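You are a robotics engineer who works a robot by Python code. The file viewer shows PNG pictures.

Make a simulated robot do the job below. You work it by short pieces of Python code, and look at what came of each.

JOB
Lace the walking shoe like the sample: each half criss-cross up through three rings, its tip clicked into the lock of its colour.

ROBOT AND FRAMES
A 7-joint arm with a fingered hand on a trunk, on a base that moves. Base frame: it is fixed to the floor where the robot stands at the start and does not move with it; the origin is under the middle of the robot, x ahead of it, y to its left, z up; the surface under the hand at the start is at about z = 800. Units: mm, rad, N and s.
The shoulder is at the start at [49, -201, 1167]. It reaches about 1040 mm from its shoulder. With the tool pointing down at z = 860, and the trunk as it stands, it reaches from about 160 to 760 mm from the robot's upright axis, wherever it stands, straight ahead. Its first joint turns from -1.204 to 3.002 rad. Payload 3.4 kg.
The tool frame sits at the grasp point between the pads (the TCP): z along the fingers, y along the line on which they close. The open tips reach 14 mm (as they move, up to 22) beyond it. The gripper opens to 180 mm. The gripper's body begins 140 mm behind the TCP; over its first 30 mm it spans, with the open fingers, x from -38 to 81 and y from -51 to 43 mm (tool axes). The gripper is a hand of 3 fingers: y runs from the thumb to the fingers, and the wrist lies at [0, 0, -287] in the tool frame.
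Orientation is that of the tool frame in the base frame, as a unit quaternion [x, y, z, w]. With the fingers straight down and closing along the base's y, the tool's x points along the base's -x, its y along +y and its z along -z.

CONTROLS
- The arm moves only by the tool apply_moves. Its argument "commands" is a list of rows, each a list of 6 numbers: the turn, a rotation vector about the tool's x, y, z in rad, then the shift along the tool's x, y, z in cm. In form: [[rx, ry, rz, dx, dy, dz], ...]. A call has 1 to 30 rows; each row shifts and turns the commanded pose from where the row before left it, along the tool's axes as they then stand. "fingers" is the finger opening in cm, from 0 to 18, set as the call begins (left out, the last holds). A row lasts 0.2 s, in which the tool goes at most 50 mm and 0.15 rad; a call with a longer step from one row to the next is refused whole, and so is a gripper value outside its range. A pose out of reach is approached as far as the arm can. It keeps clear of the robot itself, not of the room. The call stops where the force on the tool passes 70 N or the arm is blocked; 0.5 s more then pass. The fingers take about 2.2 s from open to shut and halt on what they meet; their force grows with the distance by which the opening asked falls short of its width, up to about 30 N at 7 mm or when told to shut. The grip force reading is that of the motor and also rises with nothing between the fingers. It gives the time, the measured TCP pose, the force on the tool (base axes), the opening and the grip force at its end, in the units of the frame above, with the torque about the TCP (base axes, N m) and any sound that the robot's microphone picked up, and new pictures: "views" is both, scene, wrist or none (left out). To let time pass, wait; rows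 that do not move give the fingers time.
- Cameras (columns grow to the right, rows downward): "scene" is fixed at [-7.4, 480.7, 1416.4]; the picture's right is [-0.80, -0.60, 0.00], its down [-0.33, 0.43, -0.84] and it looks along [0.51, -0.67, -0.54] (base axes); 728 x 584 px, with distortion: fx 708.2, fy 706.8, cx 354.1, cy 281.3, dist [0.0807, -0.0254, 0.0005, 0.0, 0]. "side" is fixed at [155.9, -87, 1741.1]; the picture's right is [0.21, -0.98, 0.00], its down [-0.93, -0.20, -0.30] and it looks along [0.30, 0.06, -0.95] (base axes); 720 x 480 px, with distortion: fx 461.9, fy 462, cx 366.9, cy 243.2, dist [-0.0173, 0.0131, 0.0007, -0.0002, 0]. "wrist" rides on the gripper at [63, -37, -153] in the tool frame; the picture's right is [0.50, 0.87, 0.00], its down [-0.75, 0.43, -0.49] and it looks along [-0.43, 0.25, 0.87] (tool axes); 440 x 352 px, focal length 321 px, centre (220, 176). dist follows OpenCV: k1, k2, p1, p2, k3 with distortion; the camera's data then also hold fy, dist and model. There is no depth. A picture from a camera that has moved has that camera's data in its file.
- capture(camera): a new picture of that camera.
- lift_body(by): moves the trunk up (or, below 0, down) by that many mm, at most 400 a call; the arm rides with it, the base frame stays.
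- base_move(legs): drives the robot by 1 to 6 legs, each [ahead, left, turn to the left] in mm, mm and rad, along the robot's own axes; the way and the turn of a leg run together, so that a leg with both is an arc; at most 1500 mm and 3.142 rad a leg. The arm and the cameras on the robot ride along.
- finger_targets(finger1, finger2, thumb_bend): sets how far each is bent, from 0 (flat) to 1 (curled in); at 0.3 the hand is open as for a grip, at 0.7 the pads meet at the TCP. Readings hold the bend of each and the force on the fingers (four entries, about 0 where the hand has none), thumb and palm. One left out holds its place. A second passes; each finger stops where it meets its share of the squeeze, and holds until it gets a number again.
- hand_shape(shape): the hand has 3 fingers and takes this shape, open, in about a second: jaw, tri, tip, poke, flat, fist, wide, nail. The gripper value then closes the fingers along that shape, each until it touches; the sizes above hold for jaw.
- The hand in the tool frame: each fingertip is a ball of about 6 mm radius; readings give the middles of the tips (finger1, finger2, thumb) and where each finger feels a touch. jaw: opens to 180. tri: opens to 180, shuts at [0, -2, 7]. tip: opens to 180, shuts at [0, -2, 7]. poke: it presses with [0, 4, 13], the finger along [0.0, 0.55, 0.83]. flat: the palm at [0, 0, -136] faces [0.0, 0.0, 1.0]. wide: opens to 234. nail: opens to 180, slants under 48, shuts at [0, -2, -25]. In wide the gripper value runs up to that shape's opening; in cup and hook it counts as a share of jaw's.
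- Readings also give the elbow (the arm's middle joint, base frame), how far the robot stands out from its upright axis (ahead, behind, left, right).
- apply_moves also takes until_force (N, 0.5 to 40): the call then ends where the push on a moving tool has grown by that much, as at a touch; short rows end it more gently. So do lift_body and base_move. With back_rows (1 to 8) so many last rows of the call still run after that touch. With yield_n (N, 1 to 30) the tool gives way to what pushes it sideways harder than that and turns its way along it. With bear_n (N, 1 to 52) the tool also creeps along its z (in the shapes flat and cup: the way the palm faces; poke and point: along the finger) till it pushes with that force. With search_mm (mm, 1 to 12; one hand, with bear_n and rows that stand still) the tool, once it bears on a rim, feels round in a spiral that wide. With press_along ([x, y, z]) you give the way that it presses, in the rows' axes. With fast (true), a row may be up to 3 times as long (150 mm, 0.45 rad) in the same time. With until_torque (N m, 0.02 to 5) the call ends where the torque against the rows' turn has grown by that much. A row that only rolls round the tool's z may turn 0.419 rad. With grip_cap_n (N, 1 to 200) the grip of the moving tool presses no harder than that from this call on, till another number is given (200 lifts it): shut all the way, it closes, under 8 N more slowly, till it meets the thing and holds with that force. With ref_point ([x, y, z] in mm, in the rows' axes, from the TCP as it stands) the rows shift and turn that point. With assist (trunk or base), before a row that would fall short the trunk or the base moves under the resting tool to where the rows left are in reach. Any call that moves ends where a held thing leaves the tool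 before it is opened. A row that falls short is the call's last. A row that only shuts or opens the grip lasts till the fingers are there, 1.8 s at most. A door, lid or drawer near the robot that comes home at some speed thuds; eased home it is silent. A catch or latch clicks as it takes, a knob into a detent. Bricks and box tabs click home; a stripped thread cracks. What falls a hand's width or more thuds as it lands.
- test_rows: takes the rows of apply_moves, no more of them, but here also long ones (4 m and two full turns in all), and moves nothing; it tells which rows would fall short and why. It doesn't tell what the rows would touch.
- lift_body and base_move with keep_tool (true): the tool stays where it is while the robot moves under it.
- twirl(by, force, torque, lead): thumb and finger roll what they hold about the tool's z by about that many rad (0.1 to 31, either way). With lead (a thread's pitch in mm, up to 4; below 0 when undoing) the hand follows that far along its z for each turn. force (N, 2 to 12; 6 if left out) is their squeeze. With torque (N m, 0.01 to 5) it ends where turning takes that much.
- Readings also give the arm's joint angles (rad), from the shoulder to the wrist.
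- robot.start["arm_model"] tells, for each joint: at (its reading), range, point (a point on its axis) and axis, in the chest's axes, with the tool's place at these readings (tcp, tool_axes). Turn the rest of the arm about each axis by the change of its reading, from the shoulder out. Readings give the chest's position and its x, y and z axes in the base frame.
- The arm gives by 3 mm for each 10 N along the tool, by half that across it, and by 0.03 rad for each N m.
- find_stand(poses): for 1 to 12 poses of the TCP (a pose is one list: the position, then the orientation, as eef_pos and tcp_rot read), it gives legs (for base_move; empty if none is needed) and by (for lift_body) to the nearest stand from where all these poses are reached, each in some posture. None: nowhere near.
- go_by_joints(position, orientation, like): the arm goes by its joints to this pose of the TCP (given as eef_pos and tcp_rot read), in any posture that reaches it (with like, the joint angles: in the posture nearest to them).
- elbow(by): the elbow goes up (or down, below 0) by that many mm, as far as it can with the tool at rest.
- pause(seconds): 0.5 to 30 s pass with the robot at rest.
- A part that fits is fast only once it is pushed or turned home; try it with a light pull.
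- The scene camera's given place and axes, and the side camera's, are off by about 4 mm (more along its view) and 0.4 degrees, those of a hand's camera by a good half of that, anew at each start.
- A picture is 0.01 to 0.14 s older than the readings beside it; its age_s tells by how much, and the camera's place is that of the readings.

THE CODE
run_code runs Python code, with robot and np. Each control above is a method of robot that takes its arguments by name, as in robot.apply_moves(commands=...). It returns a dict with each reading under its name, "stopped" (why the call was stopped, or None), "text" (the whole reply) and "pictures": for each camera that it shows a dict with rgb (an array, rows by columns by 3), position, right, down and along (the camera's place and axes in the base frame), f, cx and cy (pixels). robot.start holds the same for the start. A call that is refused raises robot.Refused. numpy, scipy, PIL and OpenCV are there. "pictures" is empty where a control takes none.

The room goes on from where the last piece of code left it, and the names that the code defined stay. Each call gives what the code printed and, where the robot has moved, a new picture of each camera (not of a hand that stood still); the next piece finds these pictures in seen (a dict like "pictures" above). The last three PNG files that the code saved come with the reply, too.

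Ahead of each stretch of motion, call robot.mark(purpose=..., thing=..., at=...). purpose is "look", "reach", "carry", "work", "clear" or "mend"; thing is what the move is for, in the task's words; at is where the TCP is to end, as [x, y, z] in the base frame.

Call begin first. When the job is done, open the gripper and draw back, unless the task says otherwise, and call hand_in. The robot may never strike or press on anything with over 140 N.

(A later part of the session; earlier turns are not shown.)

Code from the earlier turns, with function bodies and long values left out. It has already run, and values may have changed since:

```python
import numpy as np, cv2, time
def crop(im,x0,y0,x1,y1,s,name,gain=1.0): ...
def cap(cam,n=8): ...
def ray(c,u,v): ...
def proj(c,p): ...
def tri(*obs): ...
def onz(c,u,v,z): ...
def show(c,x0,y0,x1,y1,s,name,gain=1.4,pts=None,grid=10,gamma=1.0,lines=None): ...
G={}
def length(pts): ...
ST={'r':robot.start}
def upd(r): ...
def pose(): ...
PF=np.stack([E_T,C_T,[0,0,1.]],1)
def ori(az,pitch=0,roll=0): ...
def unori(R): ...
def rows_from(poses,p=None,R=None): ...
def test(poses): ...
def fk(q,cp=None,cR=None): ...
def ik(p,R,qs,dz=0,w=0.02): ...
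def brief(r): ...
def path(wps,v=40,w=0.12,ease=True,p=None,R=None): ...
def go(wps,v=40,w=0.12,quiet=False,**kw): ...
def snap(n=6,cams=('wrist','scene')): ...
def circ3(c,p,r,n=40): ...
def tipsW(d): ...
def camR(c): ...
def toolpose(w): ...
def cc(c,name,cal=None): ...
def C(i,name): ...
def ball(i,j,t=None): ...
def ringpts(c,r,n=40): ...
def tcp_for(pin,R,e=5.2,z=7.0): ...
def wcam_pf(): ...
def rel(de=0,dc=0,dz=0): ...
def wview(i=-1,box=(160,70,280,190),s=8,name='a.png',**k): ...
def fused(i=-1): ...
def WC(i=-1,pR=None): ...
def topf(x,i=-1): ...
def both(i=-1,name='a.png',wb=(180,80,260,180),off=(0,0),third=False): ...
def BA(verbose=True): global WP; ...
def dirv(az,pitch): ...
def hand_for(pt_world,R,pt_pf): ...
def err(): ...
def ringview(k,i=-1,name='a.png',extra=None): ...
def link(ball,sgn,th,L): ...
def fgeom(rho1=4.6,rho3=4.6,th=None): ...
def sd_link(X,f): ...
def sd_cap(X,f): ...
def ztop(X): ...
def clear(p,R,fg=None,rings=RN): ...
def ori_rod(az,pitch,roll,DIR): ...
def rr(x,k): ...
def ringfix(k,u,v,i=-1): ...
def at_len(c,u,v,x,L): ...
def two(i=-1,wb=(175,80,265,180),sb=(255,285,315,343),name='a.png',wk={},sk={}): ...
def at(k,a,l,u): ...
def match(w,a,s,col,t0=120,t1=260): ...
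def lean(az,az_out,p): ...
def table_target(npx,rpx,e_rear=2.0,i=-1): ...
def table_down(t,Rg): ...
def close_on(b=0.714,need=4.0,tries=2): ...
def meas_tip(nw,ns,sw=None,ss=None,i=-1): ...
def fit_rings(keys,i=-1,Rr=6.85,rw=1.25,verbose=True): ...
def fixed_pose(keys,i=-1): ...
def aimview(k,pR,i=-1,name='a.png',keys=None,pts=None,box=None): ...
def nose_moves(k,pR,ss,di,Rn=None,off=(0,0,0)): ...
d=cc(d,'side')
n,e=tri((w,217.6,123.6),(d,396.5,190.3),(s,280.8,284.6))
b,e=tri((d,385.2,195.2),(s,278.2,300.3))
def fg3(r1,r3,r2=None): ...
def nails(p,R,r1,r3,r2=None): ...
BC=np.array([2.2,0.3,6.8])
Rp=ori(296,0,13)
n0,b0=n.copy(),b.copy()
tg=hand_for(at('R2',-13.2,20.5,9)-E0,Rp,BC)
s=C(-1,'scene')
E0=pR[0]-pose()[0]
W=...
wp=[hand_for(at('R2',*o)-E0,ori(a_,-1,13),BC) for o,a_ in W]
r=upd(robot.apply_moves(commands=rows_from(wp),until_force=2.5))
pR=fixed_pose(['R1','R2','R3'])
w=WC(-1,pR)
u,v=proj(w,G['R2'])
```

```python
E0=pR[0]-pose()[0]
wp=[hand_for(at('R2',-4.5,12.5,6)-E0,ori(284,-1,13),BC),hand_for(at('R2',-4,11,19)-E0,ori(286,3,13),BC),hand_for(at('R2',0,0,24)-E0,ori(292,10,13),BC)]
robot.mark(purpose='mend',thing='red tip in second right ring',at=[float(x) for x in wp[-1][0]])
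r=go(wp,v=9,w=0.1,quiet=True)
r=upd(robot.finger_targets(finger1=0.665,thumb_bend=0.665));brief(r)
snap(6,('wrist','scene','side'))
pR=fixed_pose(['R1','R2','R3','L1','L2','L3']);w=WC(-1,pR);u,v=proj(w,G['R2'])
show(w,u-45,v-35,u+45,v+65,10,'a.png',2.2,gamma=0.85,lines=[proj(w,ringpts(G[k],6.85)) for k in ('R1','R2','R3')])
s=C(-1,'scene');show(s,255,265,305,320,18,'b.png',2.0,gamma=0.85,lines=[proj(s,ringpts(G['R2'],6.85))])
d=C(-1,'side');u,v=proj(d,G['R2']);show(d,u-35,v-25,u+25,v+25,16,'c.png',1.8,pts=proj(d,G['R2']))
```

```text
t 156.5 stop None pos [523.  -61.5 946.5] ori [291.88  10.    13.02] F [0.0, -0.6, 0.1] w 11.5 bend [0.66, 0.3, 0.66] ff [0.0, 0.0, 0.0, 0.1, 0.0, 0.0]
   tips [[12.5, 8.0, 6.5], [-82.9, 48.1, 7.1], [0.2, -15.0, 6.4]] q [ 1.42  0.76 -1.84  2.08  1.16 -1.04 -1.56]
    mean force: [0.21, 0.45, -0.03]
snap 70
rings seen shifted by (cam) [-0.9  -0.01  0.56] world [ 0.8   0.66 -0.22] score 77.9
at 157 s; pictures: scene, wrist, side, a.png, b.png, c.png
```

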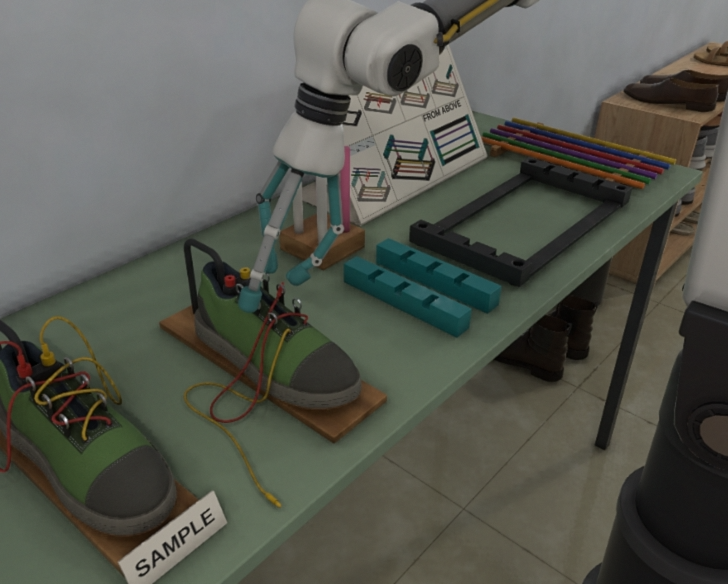

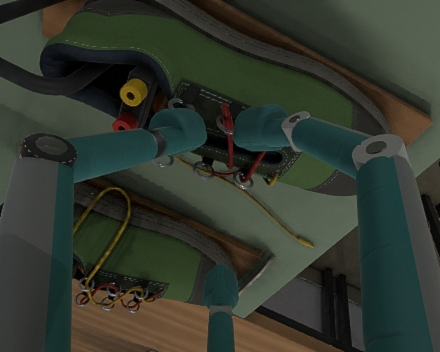

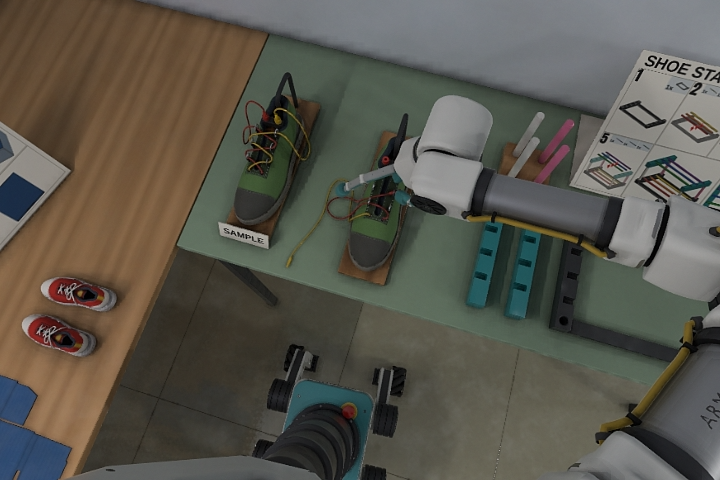

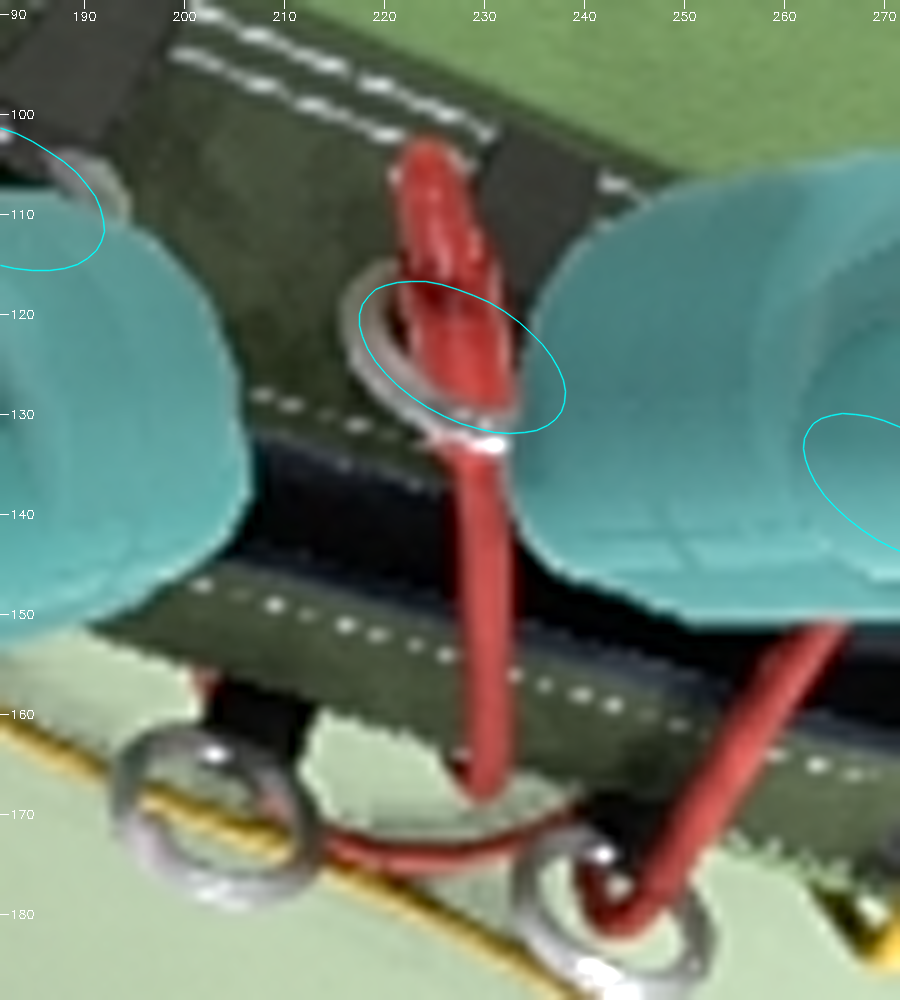

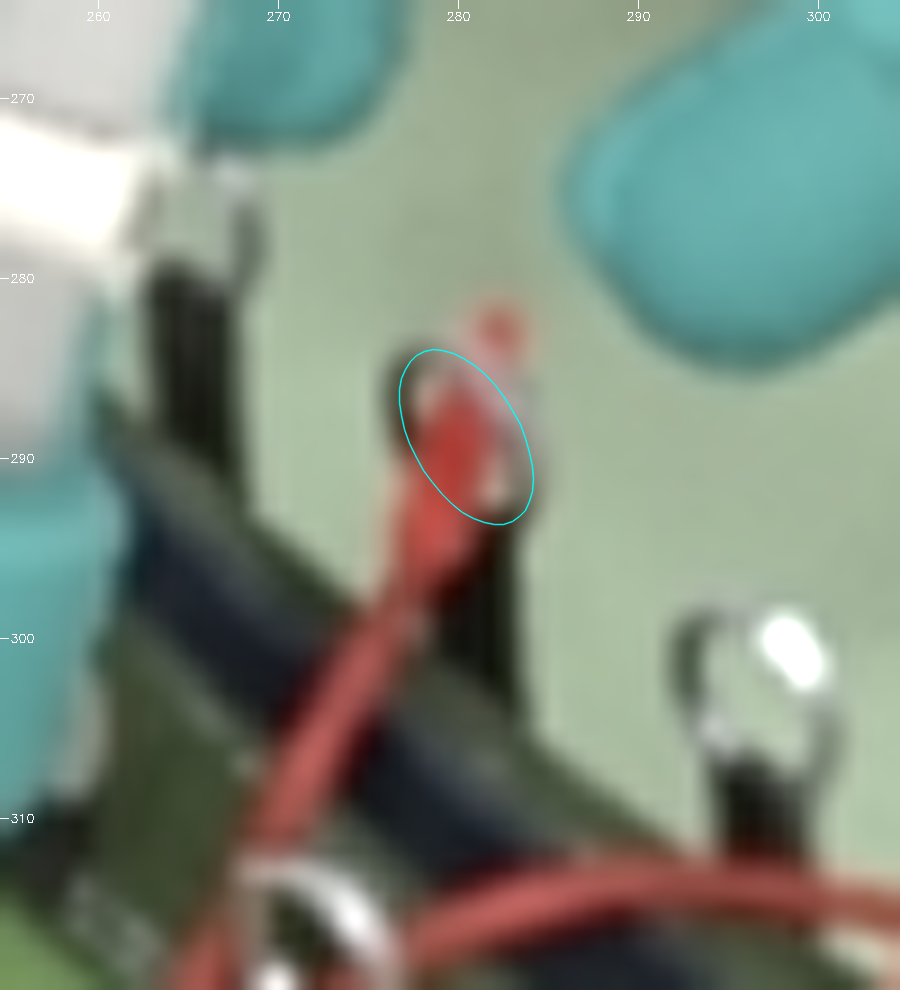

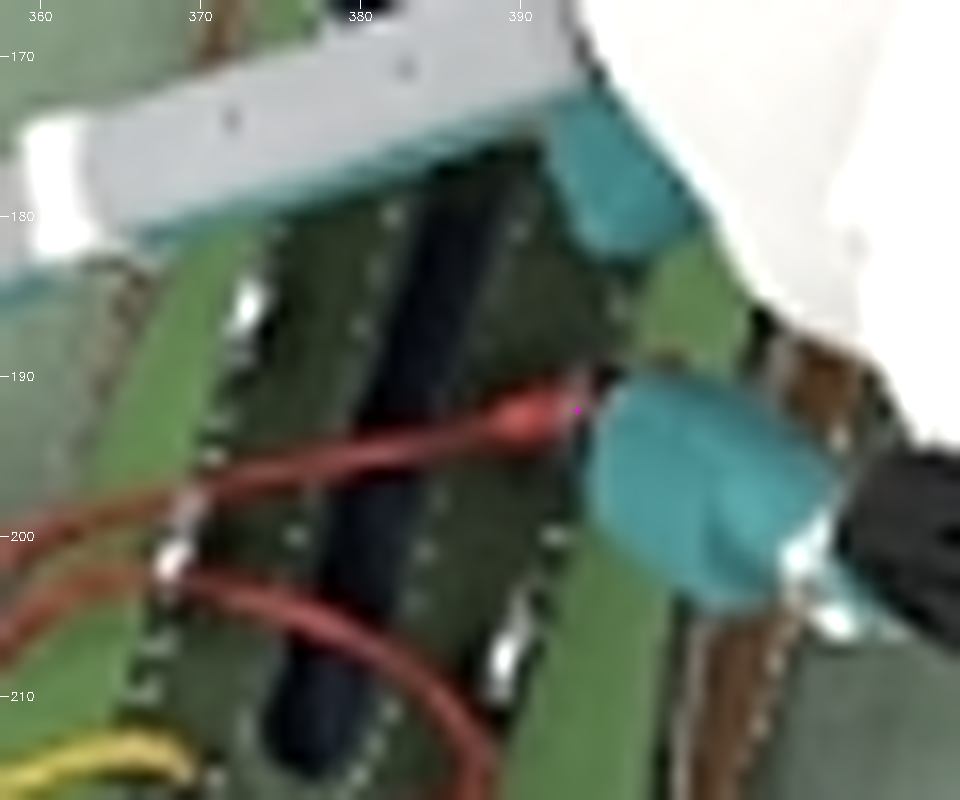

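```python
n,e=tri((w,224,102.8),(s,282.6,281.8));print('nose',rr(n,'R2'),e)
b,e=tri((w,229,134.5),(s,277.8,297),(d,388,193.3));print('rear',rr(b,'R2'),e,np.linalg.norm(n-b))
dr=(n-b)/np.linalg.norm(n-b);print(np.degrees(np.arctan2(dr[1],dr[0]))%360,np.degrees(np.arcsin(dr[2])))
for a_,b_ in (((229.7,142),(380,195.2)),((230,155),(375,196.3))):
    x,e=tri((w,*a_),(d,*b_));print('lace',rr(x,'R2'),e,ztop(x[None])-G['R2'][2])
for az in (280,288,295):
  for pit in (5,15):
    for ro in (8,15):
        out=[]
        for L_,rho in ((-9,15),(-10,15),(-10,8),(-11,8)):
            t_=(L_)/np.cos(np.radians(az-266));gp=at('R2',-t_*np.sin(np.radians(az-266)),L_,-1.5)
            p_,R_=hand_for(gp,ori(az,pit,ro),[5,0,7.3]);c_=clear(p_,R_,fg=fg3(rho,rho,13),rings=['R1','R2','R3','L1','L2']);out.append((c_['R1'][0],c_['R2'][0],c_['R3'][0]))
        print(az,pit,ro,out)
```

```text
nose [  8.11 -12.17   1.24] [0.3, 0.3]
rear [-4.05  9.84 -5.38] [0.1, 0.9, 0.9] 25.993415344158702
294.900576361307 14.740194772230188
lace [ -7.27  24.33 -17.38] [1.2, 1.2] [-11.19]
lace [-12.3   33.34 -16.52] [0.8, 0.8] [-14.76]
280 5 8 [(12.4, 2.1, 3.4), (13.2, 1.3, 4.2), (14.2, 0.3, 5.3), (15.0, 0.7, 6.0)]
280 5 15 [(12.0, 2.0, 4.0), (12.9, 1.3, 4.7), (13.8, 0.4, 6.5), (14.6, 0.6, 7.1)]
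280 15 8 [(12.0, 0.8, 4.3), (12.9, -0.1, 5.1), (14.3, -0.1, 6.4), (15.0, -1.0, 7.1)]
280 15 15 [(11.5, 0.8, 4.8), (12.4, -0.1, 5.5), (13.9, -0.1, 7.5), (14.6, -1.0, 8.1)]
288 5 8 [(14.8, 0.9, 0.8), (14.8, 0.2, 1.7), (14.8, -0.1, 2.9), (14.9, -0.3, 3.6)]
288 5 15 [(14.7, 0.9, 1.5), (14.8, 0.2, 2.3), (14.8, -0.0, 4.3), (14.9, -0.4, 4.9)]
288 15 8 [(14.7, -0.1, 1.7), (15.7, -0.9, 2.5), (16.1, -0.9, 4.0), (16.2, -1.8, 4.8)]
288 15 15 [(14.1, -0.1, 2.4), (15.1, -1.0, 3.1), (15.9, -1.0, 5.2), (16.1, -1.8, 5.9)]
295 5 8 [(13.9, -0.2, -1.4), (14.2, -0.8, -0.5), (14.2, -0.8, 0.8), (14.4, -1.3, 1.5)]
295 5 15 [(13.9, -0.2, -0.6), (14.1, -0.8, 0.2), (14.1, -0.8, 2.3), (14.3, -1.4, 2.9)]
295 15 8 [(15.3, -1.1, -0.5), (15.5, -1.9, 0.3), (15.5, -1.9, 2.0), (15.8, -2.7, 2.7)]
295 15 15 [(15.2, -1.1, 0.3), (15.5, -1.9, 1.0), (15.5, -1.9, 3.3), (15.7, -2.8, 3.9)]
at 157 s; pictures: none, as the robot has not moved
```

```python
for uv in ((346,281),(459,333),(470,323)): print('block foot',onz(s,*uv,800))
for uv in ((467,305),(476,250)): print('side',onz(d,*uv,800))
for uv in ((339,272),(386,285),(425,135),(386,131)): print('board',onz(d,*uv,810))
gp=n-5.5*dr;print(rr(gp,'R2'))
for az in (286,292,297):
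  for pit in (-6,0,8):
    for ro in (14,20,26):
        p_,R_=hand_for(gp,ori(az,pit,ro),[4.5,0.1,7.4])
        print(az,pit,ro,[tuple(v[0] for v in clear(p_,R_,fg=fgeom(x,x),rings=['R1','R2','R3']).values()) for x in (12.5,8)])
```

```text
block foot [ 578.38 -268.82  800.  ]
block foot [ 364.41 -259.83  800.  ]
block foot [ 364.09 -291.02  800.  ]
side [ 360.88 -253.86  800.  ]
side [ 481.34 -255.08  800.  ]
board [370.38  16.8  810.  ]
board [364.23 -83.56 810.  ]
board [ 724.67 -100.66  810.  ]
board [715.76 -11.72 810.  ]
[ 5.54 -7.51 -0.16]
286 -6 14 [(16.0, 3.3, -0.6, 10.1), (16.4, -0.8, 1.0, 9.5)]
286 -6 20 [(15.8, 3.1, 0.4, 11.1), (16.0, -0.9, 2.4, 10.1)]
286 -6 26 [(15.7, 3.0, 1.3, 11.4), (15.6, -1.0, 3.6, 10.1)]
286 0 14 [(15.8, 3.5, 0.1, 10.1), (16.5, -0.6, 1.5, 9.6)]
286 0 20 [(15.6, 3.4, 0.9, 11.2), (16.1, -0.6, 2.7, 10.3)]
286 0 26 [(15.4, 3.4, 1.7, 11.1), (15.6, -0.6, 3.9, 10.1)]
286 8 14 [(15.6, 3.8, 0.8, 10.1), (16.6, -0.3, 2.2, 9.8)]
286 8 20 [(15.3, 3.8, 1.5, 11.2), (16.1, -0.2, 3.3, 10.5)]
286 8 26 [(15.0, 3.9, 2.1, 10.6), (15.5, -0.1, 4.3, 10.0)]
292 -6 14 [(17.0, 2.5, -1.7, 9.7), (17.3, -1.4, 0.4, 9.2)]
292 -6 20 [(17.0, 2.4, -0.4, 10.7), (17.0, -1.5, 2.0, 9.9)]
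292 -6 26 [(17.0, 2.3, 0.8, 11.7), (16.8, -1.6, 3.4, 10.4)]
292 0 14 [(16.8, 2.8, -1.1, 9.6), (17.3, -1.2, 0.7, 9.4)]
292 0 20 [(16.7, 2.7, -0.1, 10.7), (17.0, -1.2, 2.2, 10.1)]
292 0 26 [(16.7, 2.7, 1.0, 11.5), (16.7, -1.2, 3.5, 10.4)]
292 8 14 [(16.5, 3.1, -0.4, 9.5), (17.2, -0.9, 1.2, 9.5)]
292 8 20 [(16.3, 3.1, 0.5, 10.7), (17.0, -0.8, 2.5, 10.3)]
292 8 26 [(16.2, 3.2, 1.4, 11.1), (16.6, -0.7, 3.7, 10.3)]
297 -6 14 [(17.9, 1.9, -2.4, 9.3), (17.8, -2.0, 0.1, 9.1)]
297 -6 20 [(17.9, 1.8, -0.9, 10.3), (17.7, -2.1, 1.8, 9.7)]
297 -6 26 [(18.0, 1.7, 0.5, 11.4), (17.6, -2.1, 3.3, 10.4)]
297 0 14 [(17.7, 2.1, -2.1, 9.3), (17.7, -1.8, 0.1, 9.2)]
297 0 20 [(17.6, 2.1, -0.7, 10.4), (17.6, -1.7, 1.8, 9.9)]
297 0 26 [(17.6, 2.1, 0.5, 11.4), (17.5, -1.7, 3.3, 10.6)]
297 8 14 [(17.4, 2.4, -1.5, 9.2), (17.7, -1.4, 0.4, 9.4)]
297 8 20 [(17.2, 2.5, -0.4, 10.3), (17.5, -1.3, 1.9, 10.1)]
297 8 26 [(17.0, 2.7, 0.7, 11.4), (17.3, -1.2, 3.3, 10.5)]
at 157 s; pictures: none, as the robot has not moved
```

```python
BG=np.array([4.3,0.2,7.2])
W=[((-6.2,13.2,12),292,0),((-6.2,13.2,5),292,0),((-6.2,13.2,0),292,0),((-6.1,13.0,-2.4),292,-2),((-5.2,11.6,-2.7),290,-4),((-3.8,10.3,-2.7),286,-5),((-2.5,9.2,-2.6),282,-6),((-1.4,8.2,-2.4),278,-6)]
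for o,a_,pi_ in W:
    p_,R_=hand_for(at('R2',*o),ori(a_,pi_,12),BG)
    print(o,{k:v[0] for k,v in clear(p_,R_,fg=fg3(8.6,8.6,96),rings=['R1','R2','R3','L1']).items()},nails(p_,R_,8.6,8.6))
```

```text
(-6.2, 13.2, 12) {'R1': 14.1, 'R2': 6.7, 'R3': 18.3, 'L1': 30.0, 'top': 16.5} [array([17. , 16.5]), array([15.1, 15.3])]
(-6.2, 13.2, 5) {'R1': 8.5, 'R2': 4.3, 'R3': 14.9, 'L1': 27.6, 'top': 9.7} [array([10. ,  9.5]), array([8.1, 8.3])]
(-6.2, 13.2, 0) {'R1': 4.6, 'R2': 3.5, 'R3': 12.5, 'L1': 26.6, 'top': 4.8} [array([5. , 4.5]), array([3.1, 3.3])]
(-6.1, 13.0, -2.4) {'R1': 2.8, 'R2': 3.2, 'R3': 12.0, 'L1': 26.5, 'top': 2.5} [array([2.9, 2. ]), array([0.6, 1.1])]
(-5.2, 11.6, -2.7) {'R1': 2.8, 'R2': 2.1, 'R3': 10.7, 'L1': 27.9, 'top': 2.2} [array([3.2, 1.7]), array([-0.1,  1.4])]
(-3.8, 10.3, -2.7) {'R1': 3.3, 'R2': 0.9, 'R3': 8.4, 'L1': 29.1, 'top': 2.2} [array([3.6, 1.5]), array([-0.3,  1.9])]
(-2.5, 9.2, -2.6) {'R1': 3.8, 'R2': -0.2, 'R3': 6.5, 'L1': 30.1, 'top': 2.3} [array([4.2, 1.4]), array([-0.4,  2.6])]
(-1.4, 8.2, -2.4) {'R1': 4.4, 'R2': -1.0, 'R3': 4.6, 'L1': 30.9, 'top': 2.7} [array([4.7, 1.4]), array([-0.1,  3.3])]
at 157 s; pictures: none, as the robot has not moved
```

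```python
E0=pR[0]-pose()[0]
W=[((-3,5,22),292,6),((-6.2,13.2,17),292,2),((-6.2,13.2,9),292,0),((-6.2,13.2,3),292,0),((-6.2,13.2,-0.5),292,0),((-6.1,13.0,-2.0),292,-1),((-5.2,11.6,-2.2),290,-2),((-3.8,10.4,-2.2),286,-3),((-2.6,9.4,-2.1),282,-4),((-1.6,8.7,-2.0),278,-4)]
wp=[hand_for(at('R2',*o)-E0,ori(a_,pi_,15),BG) for o,a_,pi_ in W]
robot.mark(purpose='mend',thing='red tip in second right ring',at=[float(x) for x in wp[-1][0]])
r=upd(robot.finger_targets(finger1=0.693,thumb_bend=0.693,finger2=0.18));brief(r)
r=upd(robot.apply_moves(commands=rows_from(wp),until_force=2.0));brief(r)
snap(6,('wrist','scene'))
pR=fixed_pose(['R1','R2','R3']);w=WC(-1,pR);u,v=proj(w,G['R2'])
show(w,u-75,v-45,u+75,v+55,8,'a.png',2.2,gamma=0.85,lines=[proj(w,ringpts(G[k],6.85)) for k in ('R1','R2','R3')])
print(rr(pR[0]+pR[1]@PF@BG,'R2'))
```

```text
t 157.4 stop None pos [523.  -61.5 946.5] ori [291.88  10.    13.02] F [-0.3, -0.2, 0.4] w 0.3 bend [0.69, 0.19, 0.69] ff [0.1, 0.0, 0.0, 0.0, 0.0, 0.0]
   tips [[6.5, 3.8, 7.1], [-97.9, 56.3, 0.2], [0.0, -8.7, 6.8]] q [ 1.42  0.76 -1.85  2.08  1.16 -1.04 -1.56]
    mean force: [0.1, 0.33, 0.22]
t 160.7 stop stopped in row 10: the force on the tool changed by as much as was asked; the commanded pose now lies on the row's line, as far along as the tool got pos [519.1 -48.6 921. ] ori [281.67  -3.98  14.76] F [-1.4, 0.6, 0.7] w 2.2 bend [0.69, 0.18, 0.69] ff [0.4, 0.0, 0.0, 0.1, 1.1, 0.0]
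   tips [[7.4, 5.3, 6.4], [-97.9, 56.3, 0.2], [0.3, -11.3, 7.2]] q [ 1.39  0.57 -1.92  2.07  0.92 -1.3  -1.16]
    touch: [-, -, [-4.1, -12.8, 15.3]] | joints allow a turn about the tool's z of: [5.585, -2.094] | stopped in row 10: the force on the tool changed by as much as was asked; the commanded pose now lies on the row's line, as far along as the tool got
snap 71
rings seen shifted by (cam) [-0.1  -0.07 -0.01] world [ 0.11 -0.05  0.01] score 52.4
[-2.42  9.57 -1.57]
at 162 s; pictures: scene, wrist, side, a.png
```

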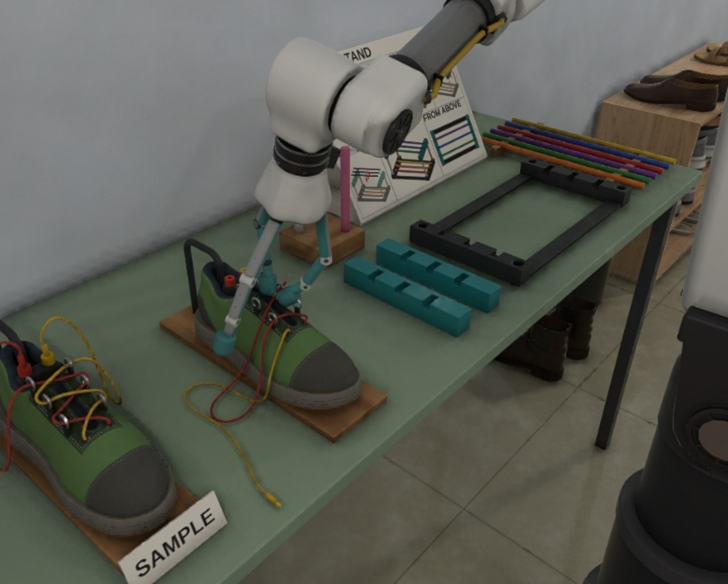

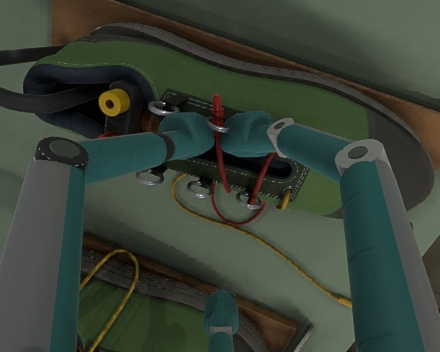

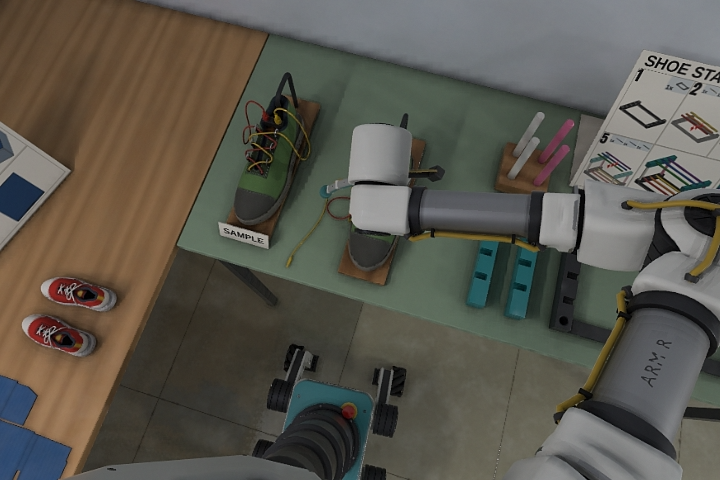

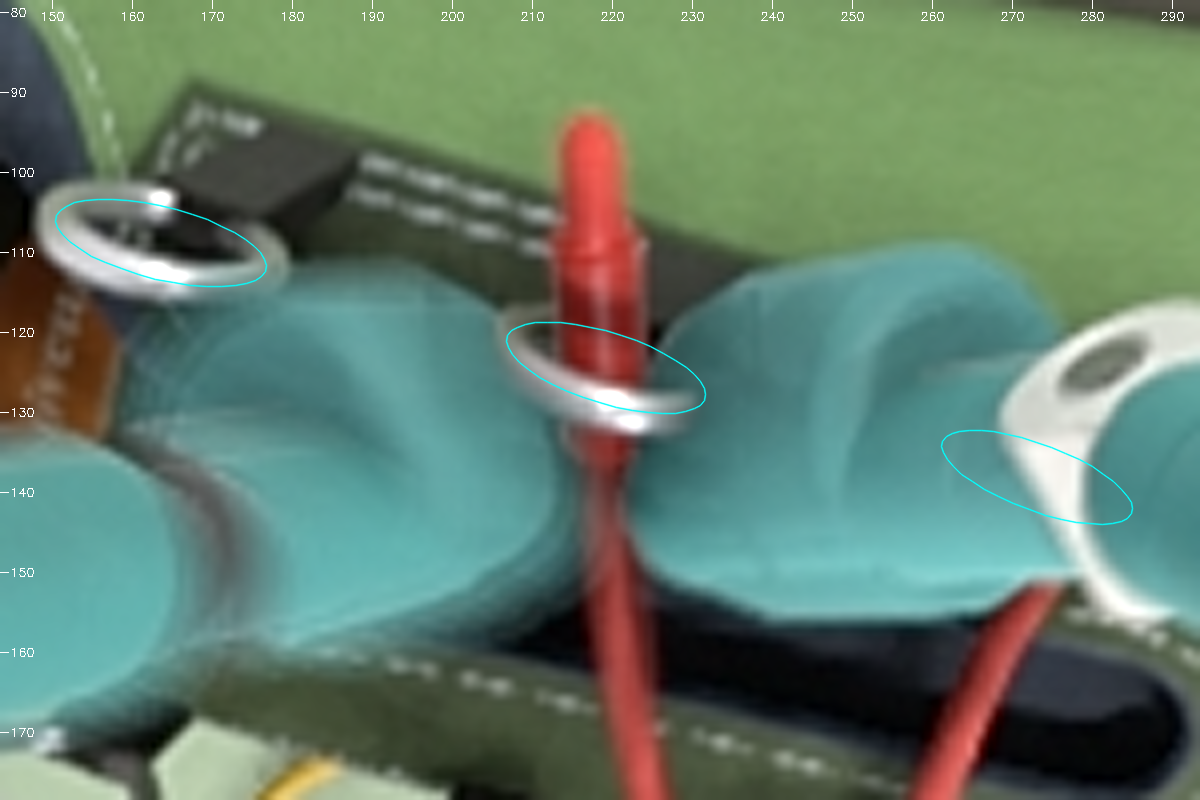

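```python
E0=pR[0]-pose()[0];Rh=ori(283,4,17);Rq=pose()[1]
wp=[hand_for(at('R2',-2.7,10.5,4)-E0,Rq,BG),hand_for(at('R2',-2.7,10.5,17)-E0,Rq,BG),hand_for(at('R2',-0.5,0,21)-E0,Rh,BG),hand_for(at('R2',0,-9,18)-E0,Rh,BG)]
robot.mark(purpose='reach',thing='red tip outside second right ring',at=[float(x) for x in wp[-1][0]])
r=go(wp,v=9,w=0.08,quiet=True,grip_cap_n=3)
r=upd(robot.finger_targets(finger1=0.676,thumb_bend=0.676));brief(r)
snap(6,('wrist','scene'))
pR=fixed_pose(['R1','R2','R3','L1','L2','L3'])
w=WC(-1,pR);u,v=proj(w,G['R2'])
show(w,u-45,v-45,u+45,v+35,12,'a.png',2.2,gamma=0.85,lines=[proj(w,ringpts(G[k],6.85)) for k in ('R1','R2','R3')])
s=C(-1,'scene');show(s,265,270,300,305,26,'b.png',2.0,gamma=0.85,lines=[proj(s,ringpts(G['R2'],6.85))])
```

```text
t 164.7 stop None pos [520.2 -67.1 939.8] ori [282.13   3.83  17.07] F [0.6, -0.2, -0.5] w 7.4 bend [0.67, 0.18, 0.67] ff [0.0, 0.0, 0.0, 0.0, 0.0, 0.1]
   tips [[11.6, 5.7, 7.2], [-97.9, 56.3, 0.2], [-0.4, -13.3, 7.4]] q [ 1.38  0.73 -1.88  2.15  0.9  -1.16 -1.23]
    mean force: [-0.06, 0.27, -0.11]
snap 72
rings seen shifted by (cam) [-0.34  0.03 -0.12] world [0.29 0.01 0.2 ] score 118.0
at 166 s; pictures: scene, wrist, side, a.png, b.png
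```

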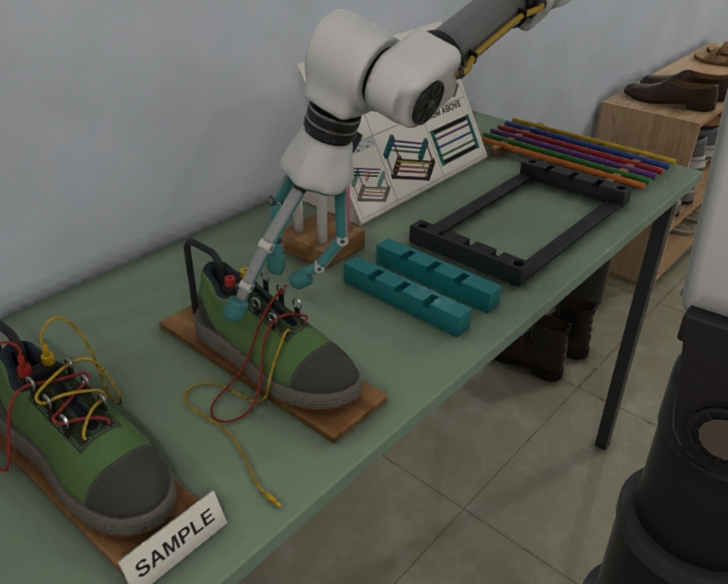

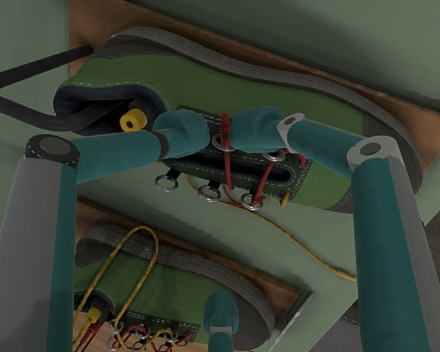

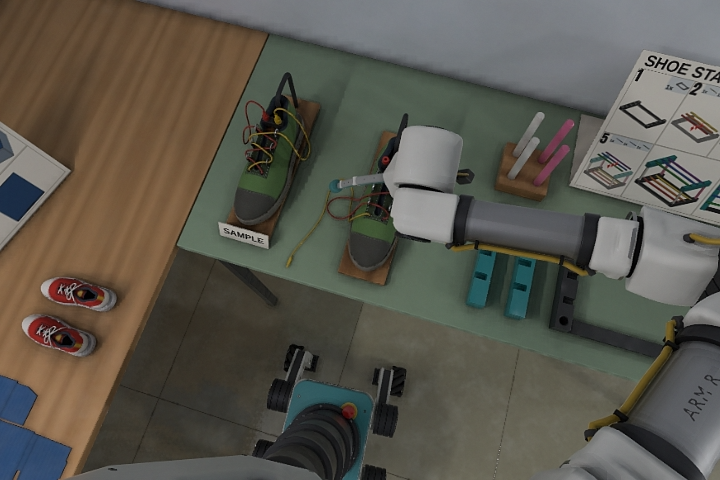

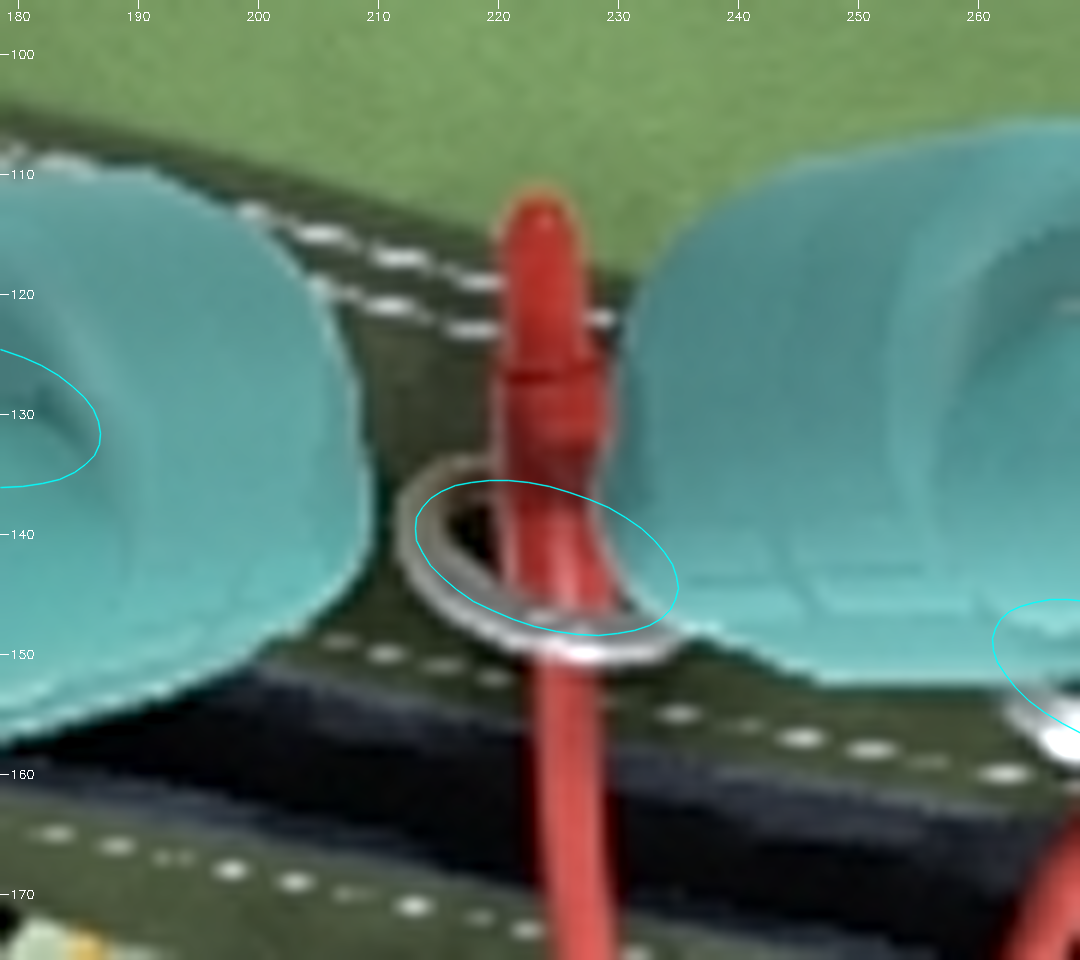

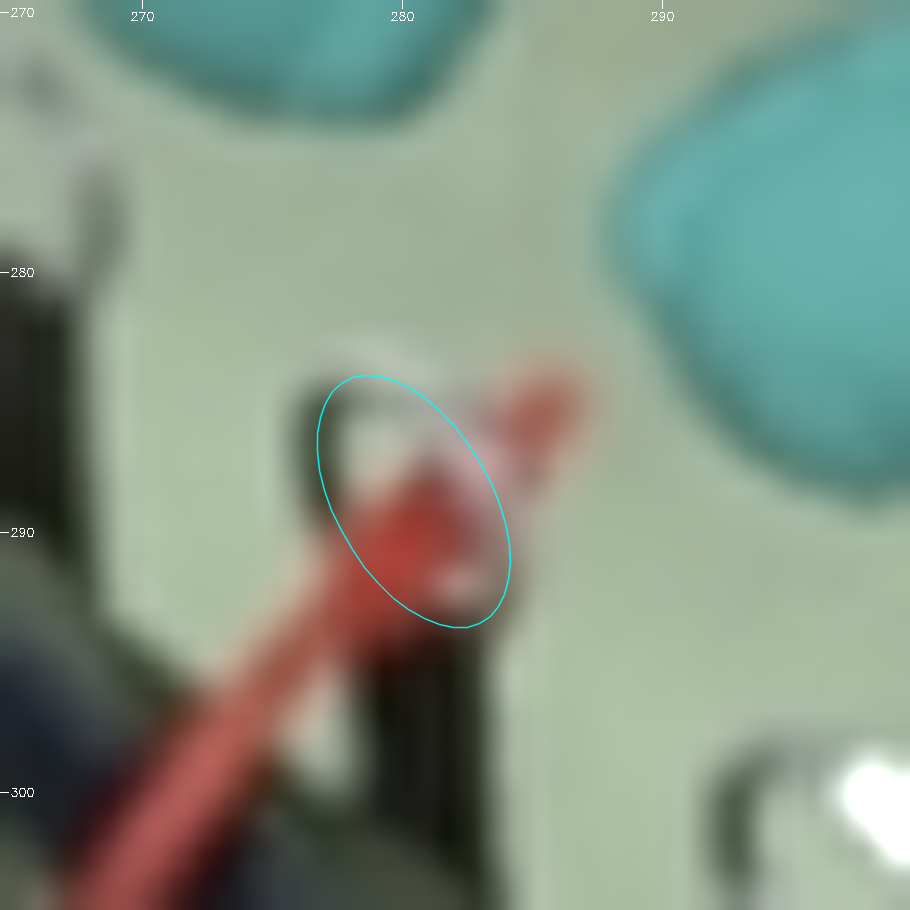

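```python
n,e=tri((w,223.5,111.6),(s,286.6,283.9));print('nose',rr(n,'R2'),e)
b,e=tri((w,225.8,149.5),(s,277.8,293));print('rear',rr(b,'R2'),e,np.linalg.norm(n-b))
dr=(n-b)/np.linalg.norm(n-b);azr=np.degrees(np.arctan2(dr[1],dr[0]))%360;print(azr,np.degrees(np.arcsin(dr[2])))
gp=n-5.0*dr;print('grip',rr(gp,'R2'))
PG=np.array([4.4,0.1,7.4]);Rh=ori(azr-1,3,17)
p_,R_=hand_for(gp,Rh,PG);print([{k:v[0] for k,v in clear(p_,R_,fg=fgeom(x,x),rings=['R1','R2','R3']).items()} for x in (12.5,8)])
E0=pR[0]-pose()[0]
tg=hand_for(gp-E0,Rh,PG)
wp=[(tg[0]+Rh@PF@np.array([0,0,-9.]),Rh),tg]
if 15<-rr(n,'R2')[1]<19:
    robot.mark(purpose='reach',thing='red tip outside second right ring',at=[float(x) for x in tg[0]])
    r=go(wp,v=6,until_force=2.5)
    snap(8,('wrist','scene'))
    pR=fixed_pose(['R1','R2','R3','L1','L2','L3']);w=WC(-1,pR);u,v=proj(w,G['R2'])
    show(w,u-45,v-45,u+45,v+35,12,'a.png',2.2,gamma=0.85,lines=[proj(w,ringpts(G[k],6.85)) for k in ('R1','R2','R3')],pts=proj(w,np.array([n,gp,pR[0]+pR[1]@PF@PG])))
    s=C(-1,'scene');show(s,265,270,305,305,24,'b.png',2.0,gamma=0.85,pts=proj(s,np.array([pR[0]+pR[1]@np.array(t) for t in ST['r']['fingertips']])[[0,2]]))
    print('grip pt in pinch frame',(gp-pR[0])@pR[1]@PF,'nose',(n-pR[0])@pR[1]@PF)
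```

```text
nose [  6.11 -16.83  -3.35] [0.1, 0.1]
rear [-1.93  6.36 -2.54] [0.2, 0.2] 24.559152953639348
285.1051684041871 -1.893507559062373
grip [  4.47 -12.11  -3.19]
[{'R1': 17.0, 'R2': 6.0, 'R3': 5.8, 'top': 11.1}, {'R1': 17.1, 'R2': 3.1, 'R3': 6.8, 'top': 10.3}]
t 167.3 stop None pos [524.2 -70.9 920.9] ori [284.38   2.77  16.93] F [0.4, -0.2, 0.8] w 7.6 bend [0.67, 0.18, 0.67] ff [0.1, 0.0, 0.1, 0.0, 0.0, 0.0]
   tips [[10.2, 6.7, 7.0], [-97.9, 56.3, 0.2], [-0.4, -13.3, 7.4]] q [ 1.36  0.72 -1.9   2.11  0.88 -1.14 -1.27]
    joints allow a turn about the tool's z of: [5.76, -2.094]
snap 73
rings seen shifted by (cam) [ 0.13 -0.21 -0.42] world [-0.1  -0.44  0.19] score 164.9
grip pt in pinch frame [4.4  0.17 7.6 ] nose [9.4  0.09 7.55]
at 167 s; pictures: scene, wrist, side, a.png, b.png
```

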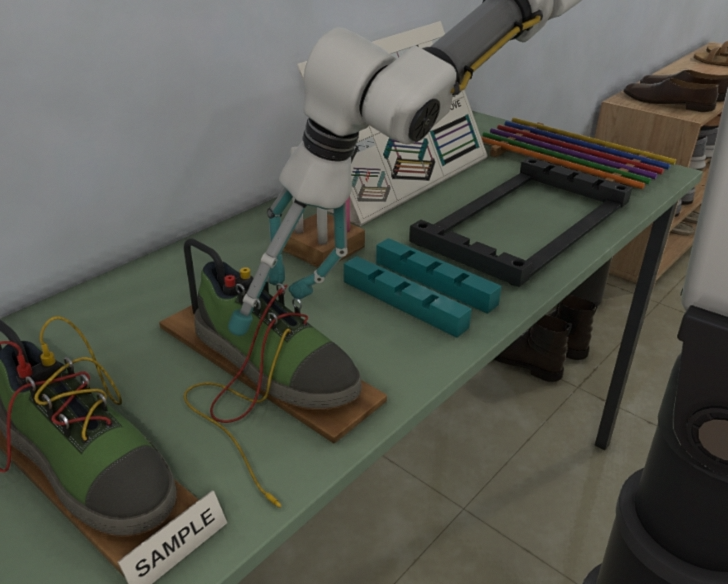

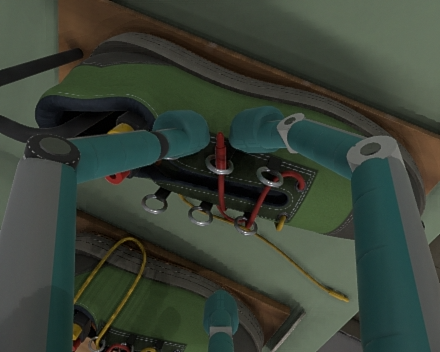

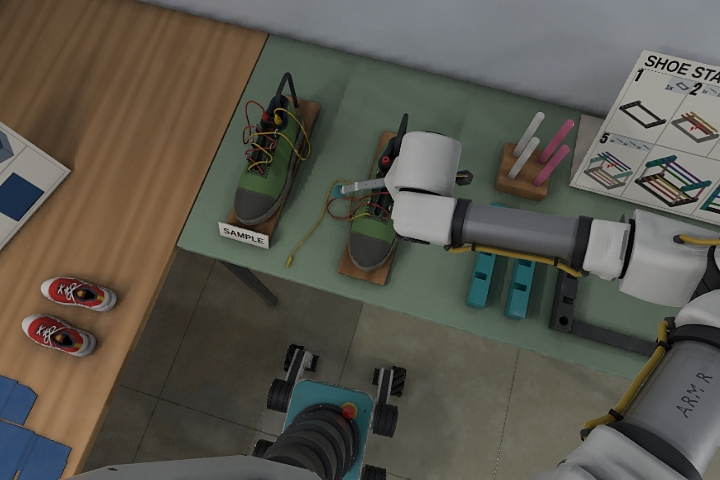

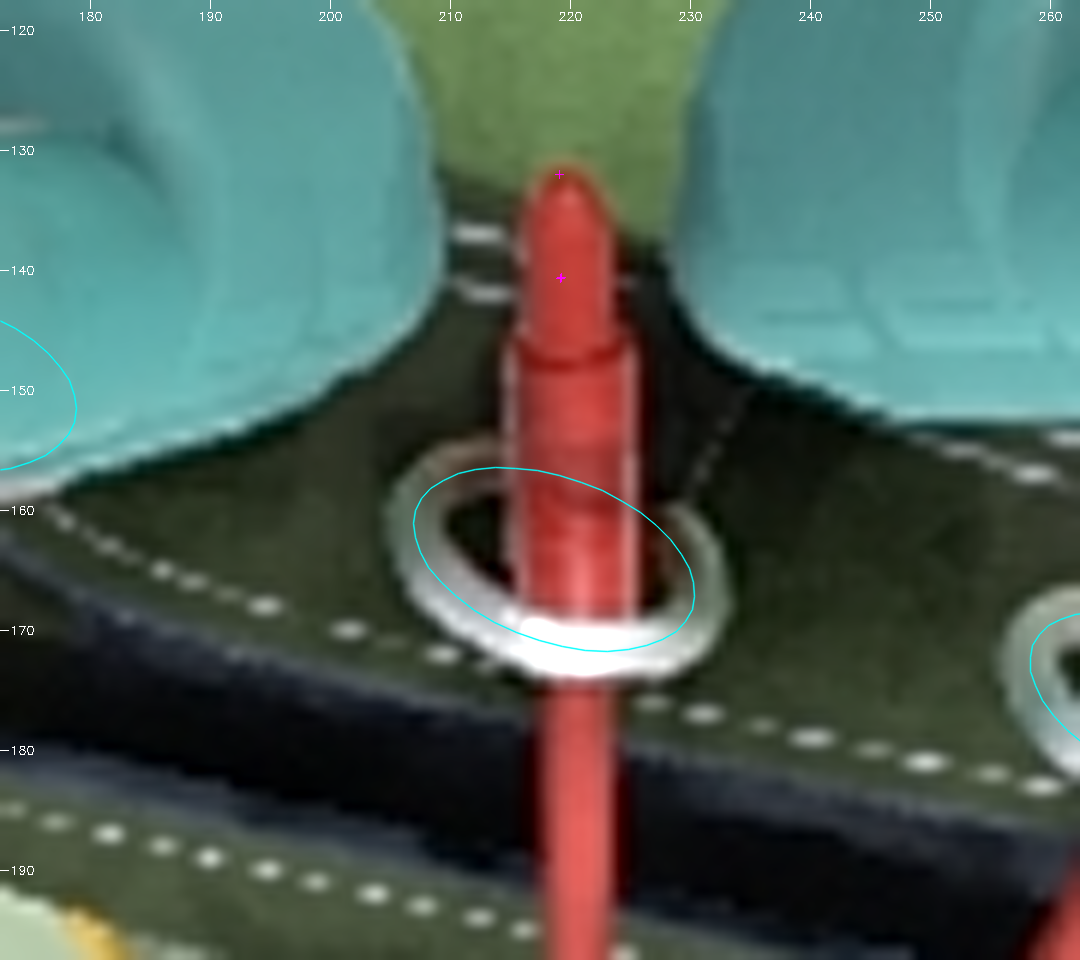

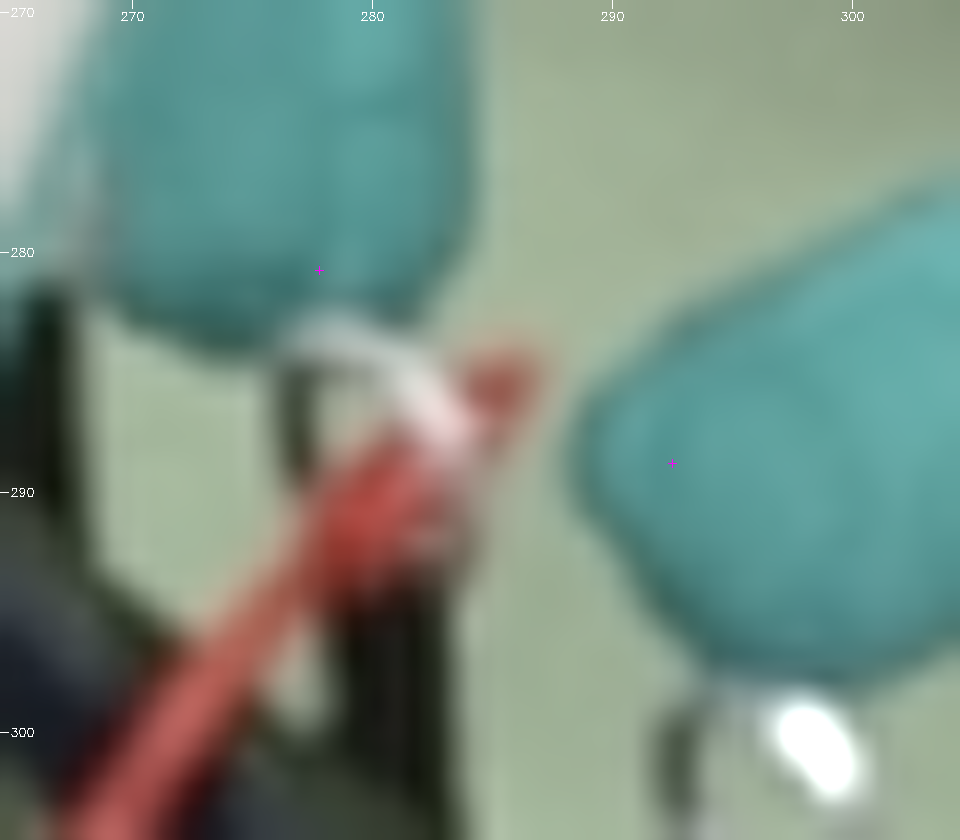

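```python
r=upd(robot.finger_targets(finger1=0.699,thumb_bend=0.699));brief(r);print(np.array(r['fingertips'])@PF)
snap(3,('wrist','scene'))
two(wb=(170,100,270,185),sb=(255,260,315,315))
```

```text
t 168.1 stop None pos [523.9 -70.6 920.9] ori [284.38   2.77  16.93] F [-0.4, -1.0, 0.5] w 0.8 bend [0.69, 0.18, 0.68] ff [0.2, 0.1, 0.1, 0.0, 0.2, 0.1]
   tips [[8.0, 4.6, 7.0], [-97.9, 56.3, 0.2], [-0.3, -9.2, 6.9]] q [ 1.35  0.72 -1.9   2.11  0.88 -1.14 -1.27]
    mean force: [0.21, 0.26, -0.03]
[[   4.63    7.98    7.  ]
 [-112.93   -0.19    0.2 ]
 [   4.34   -8.12    6.9 ]]
snap 74
at 168 s; pictures: scene, wrist, side, a.png
```

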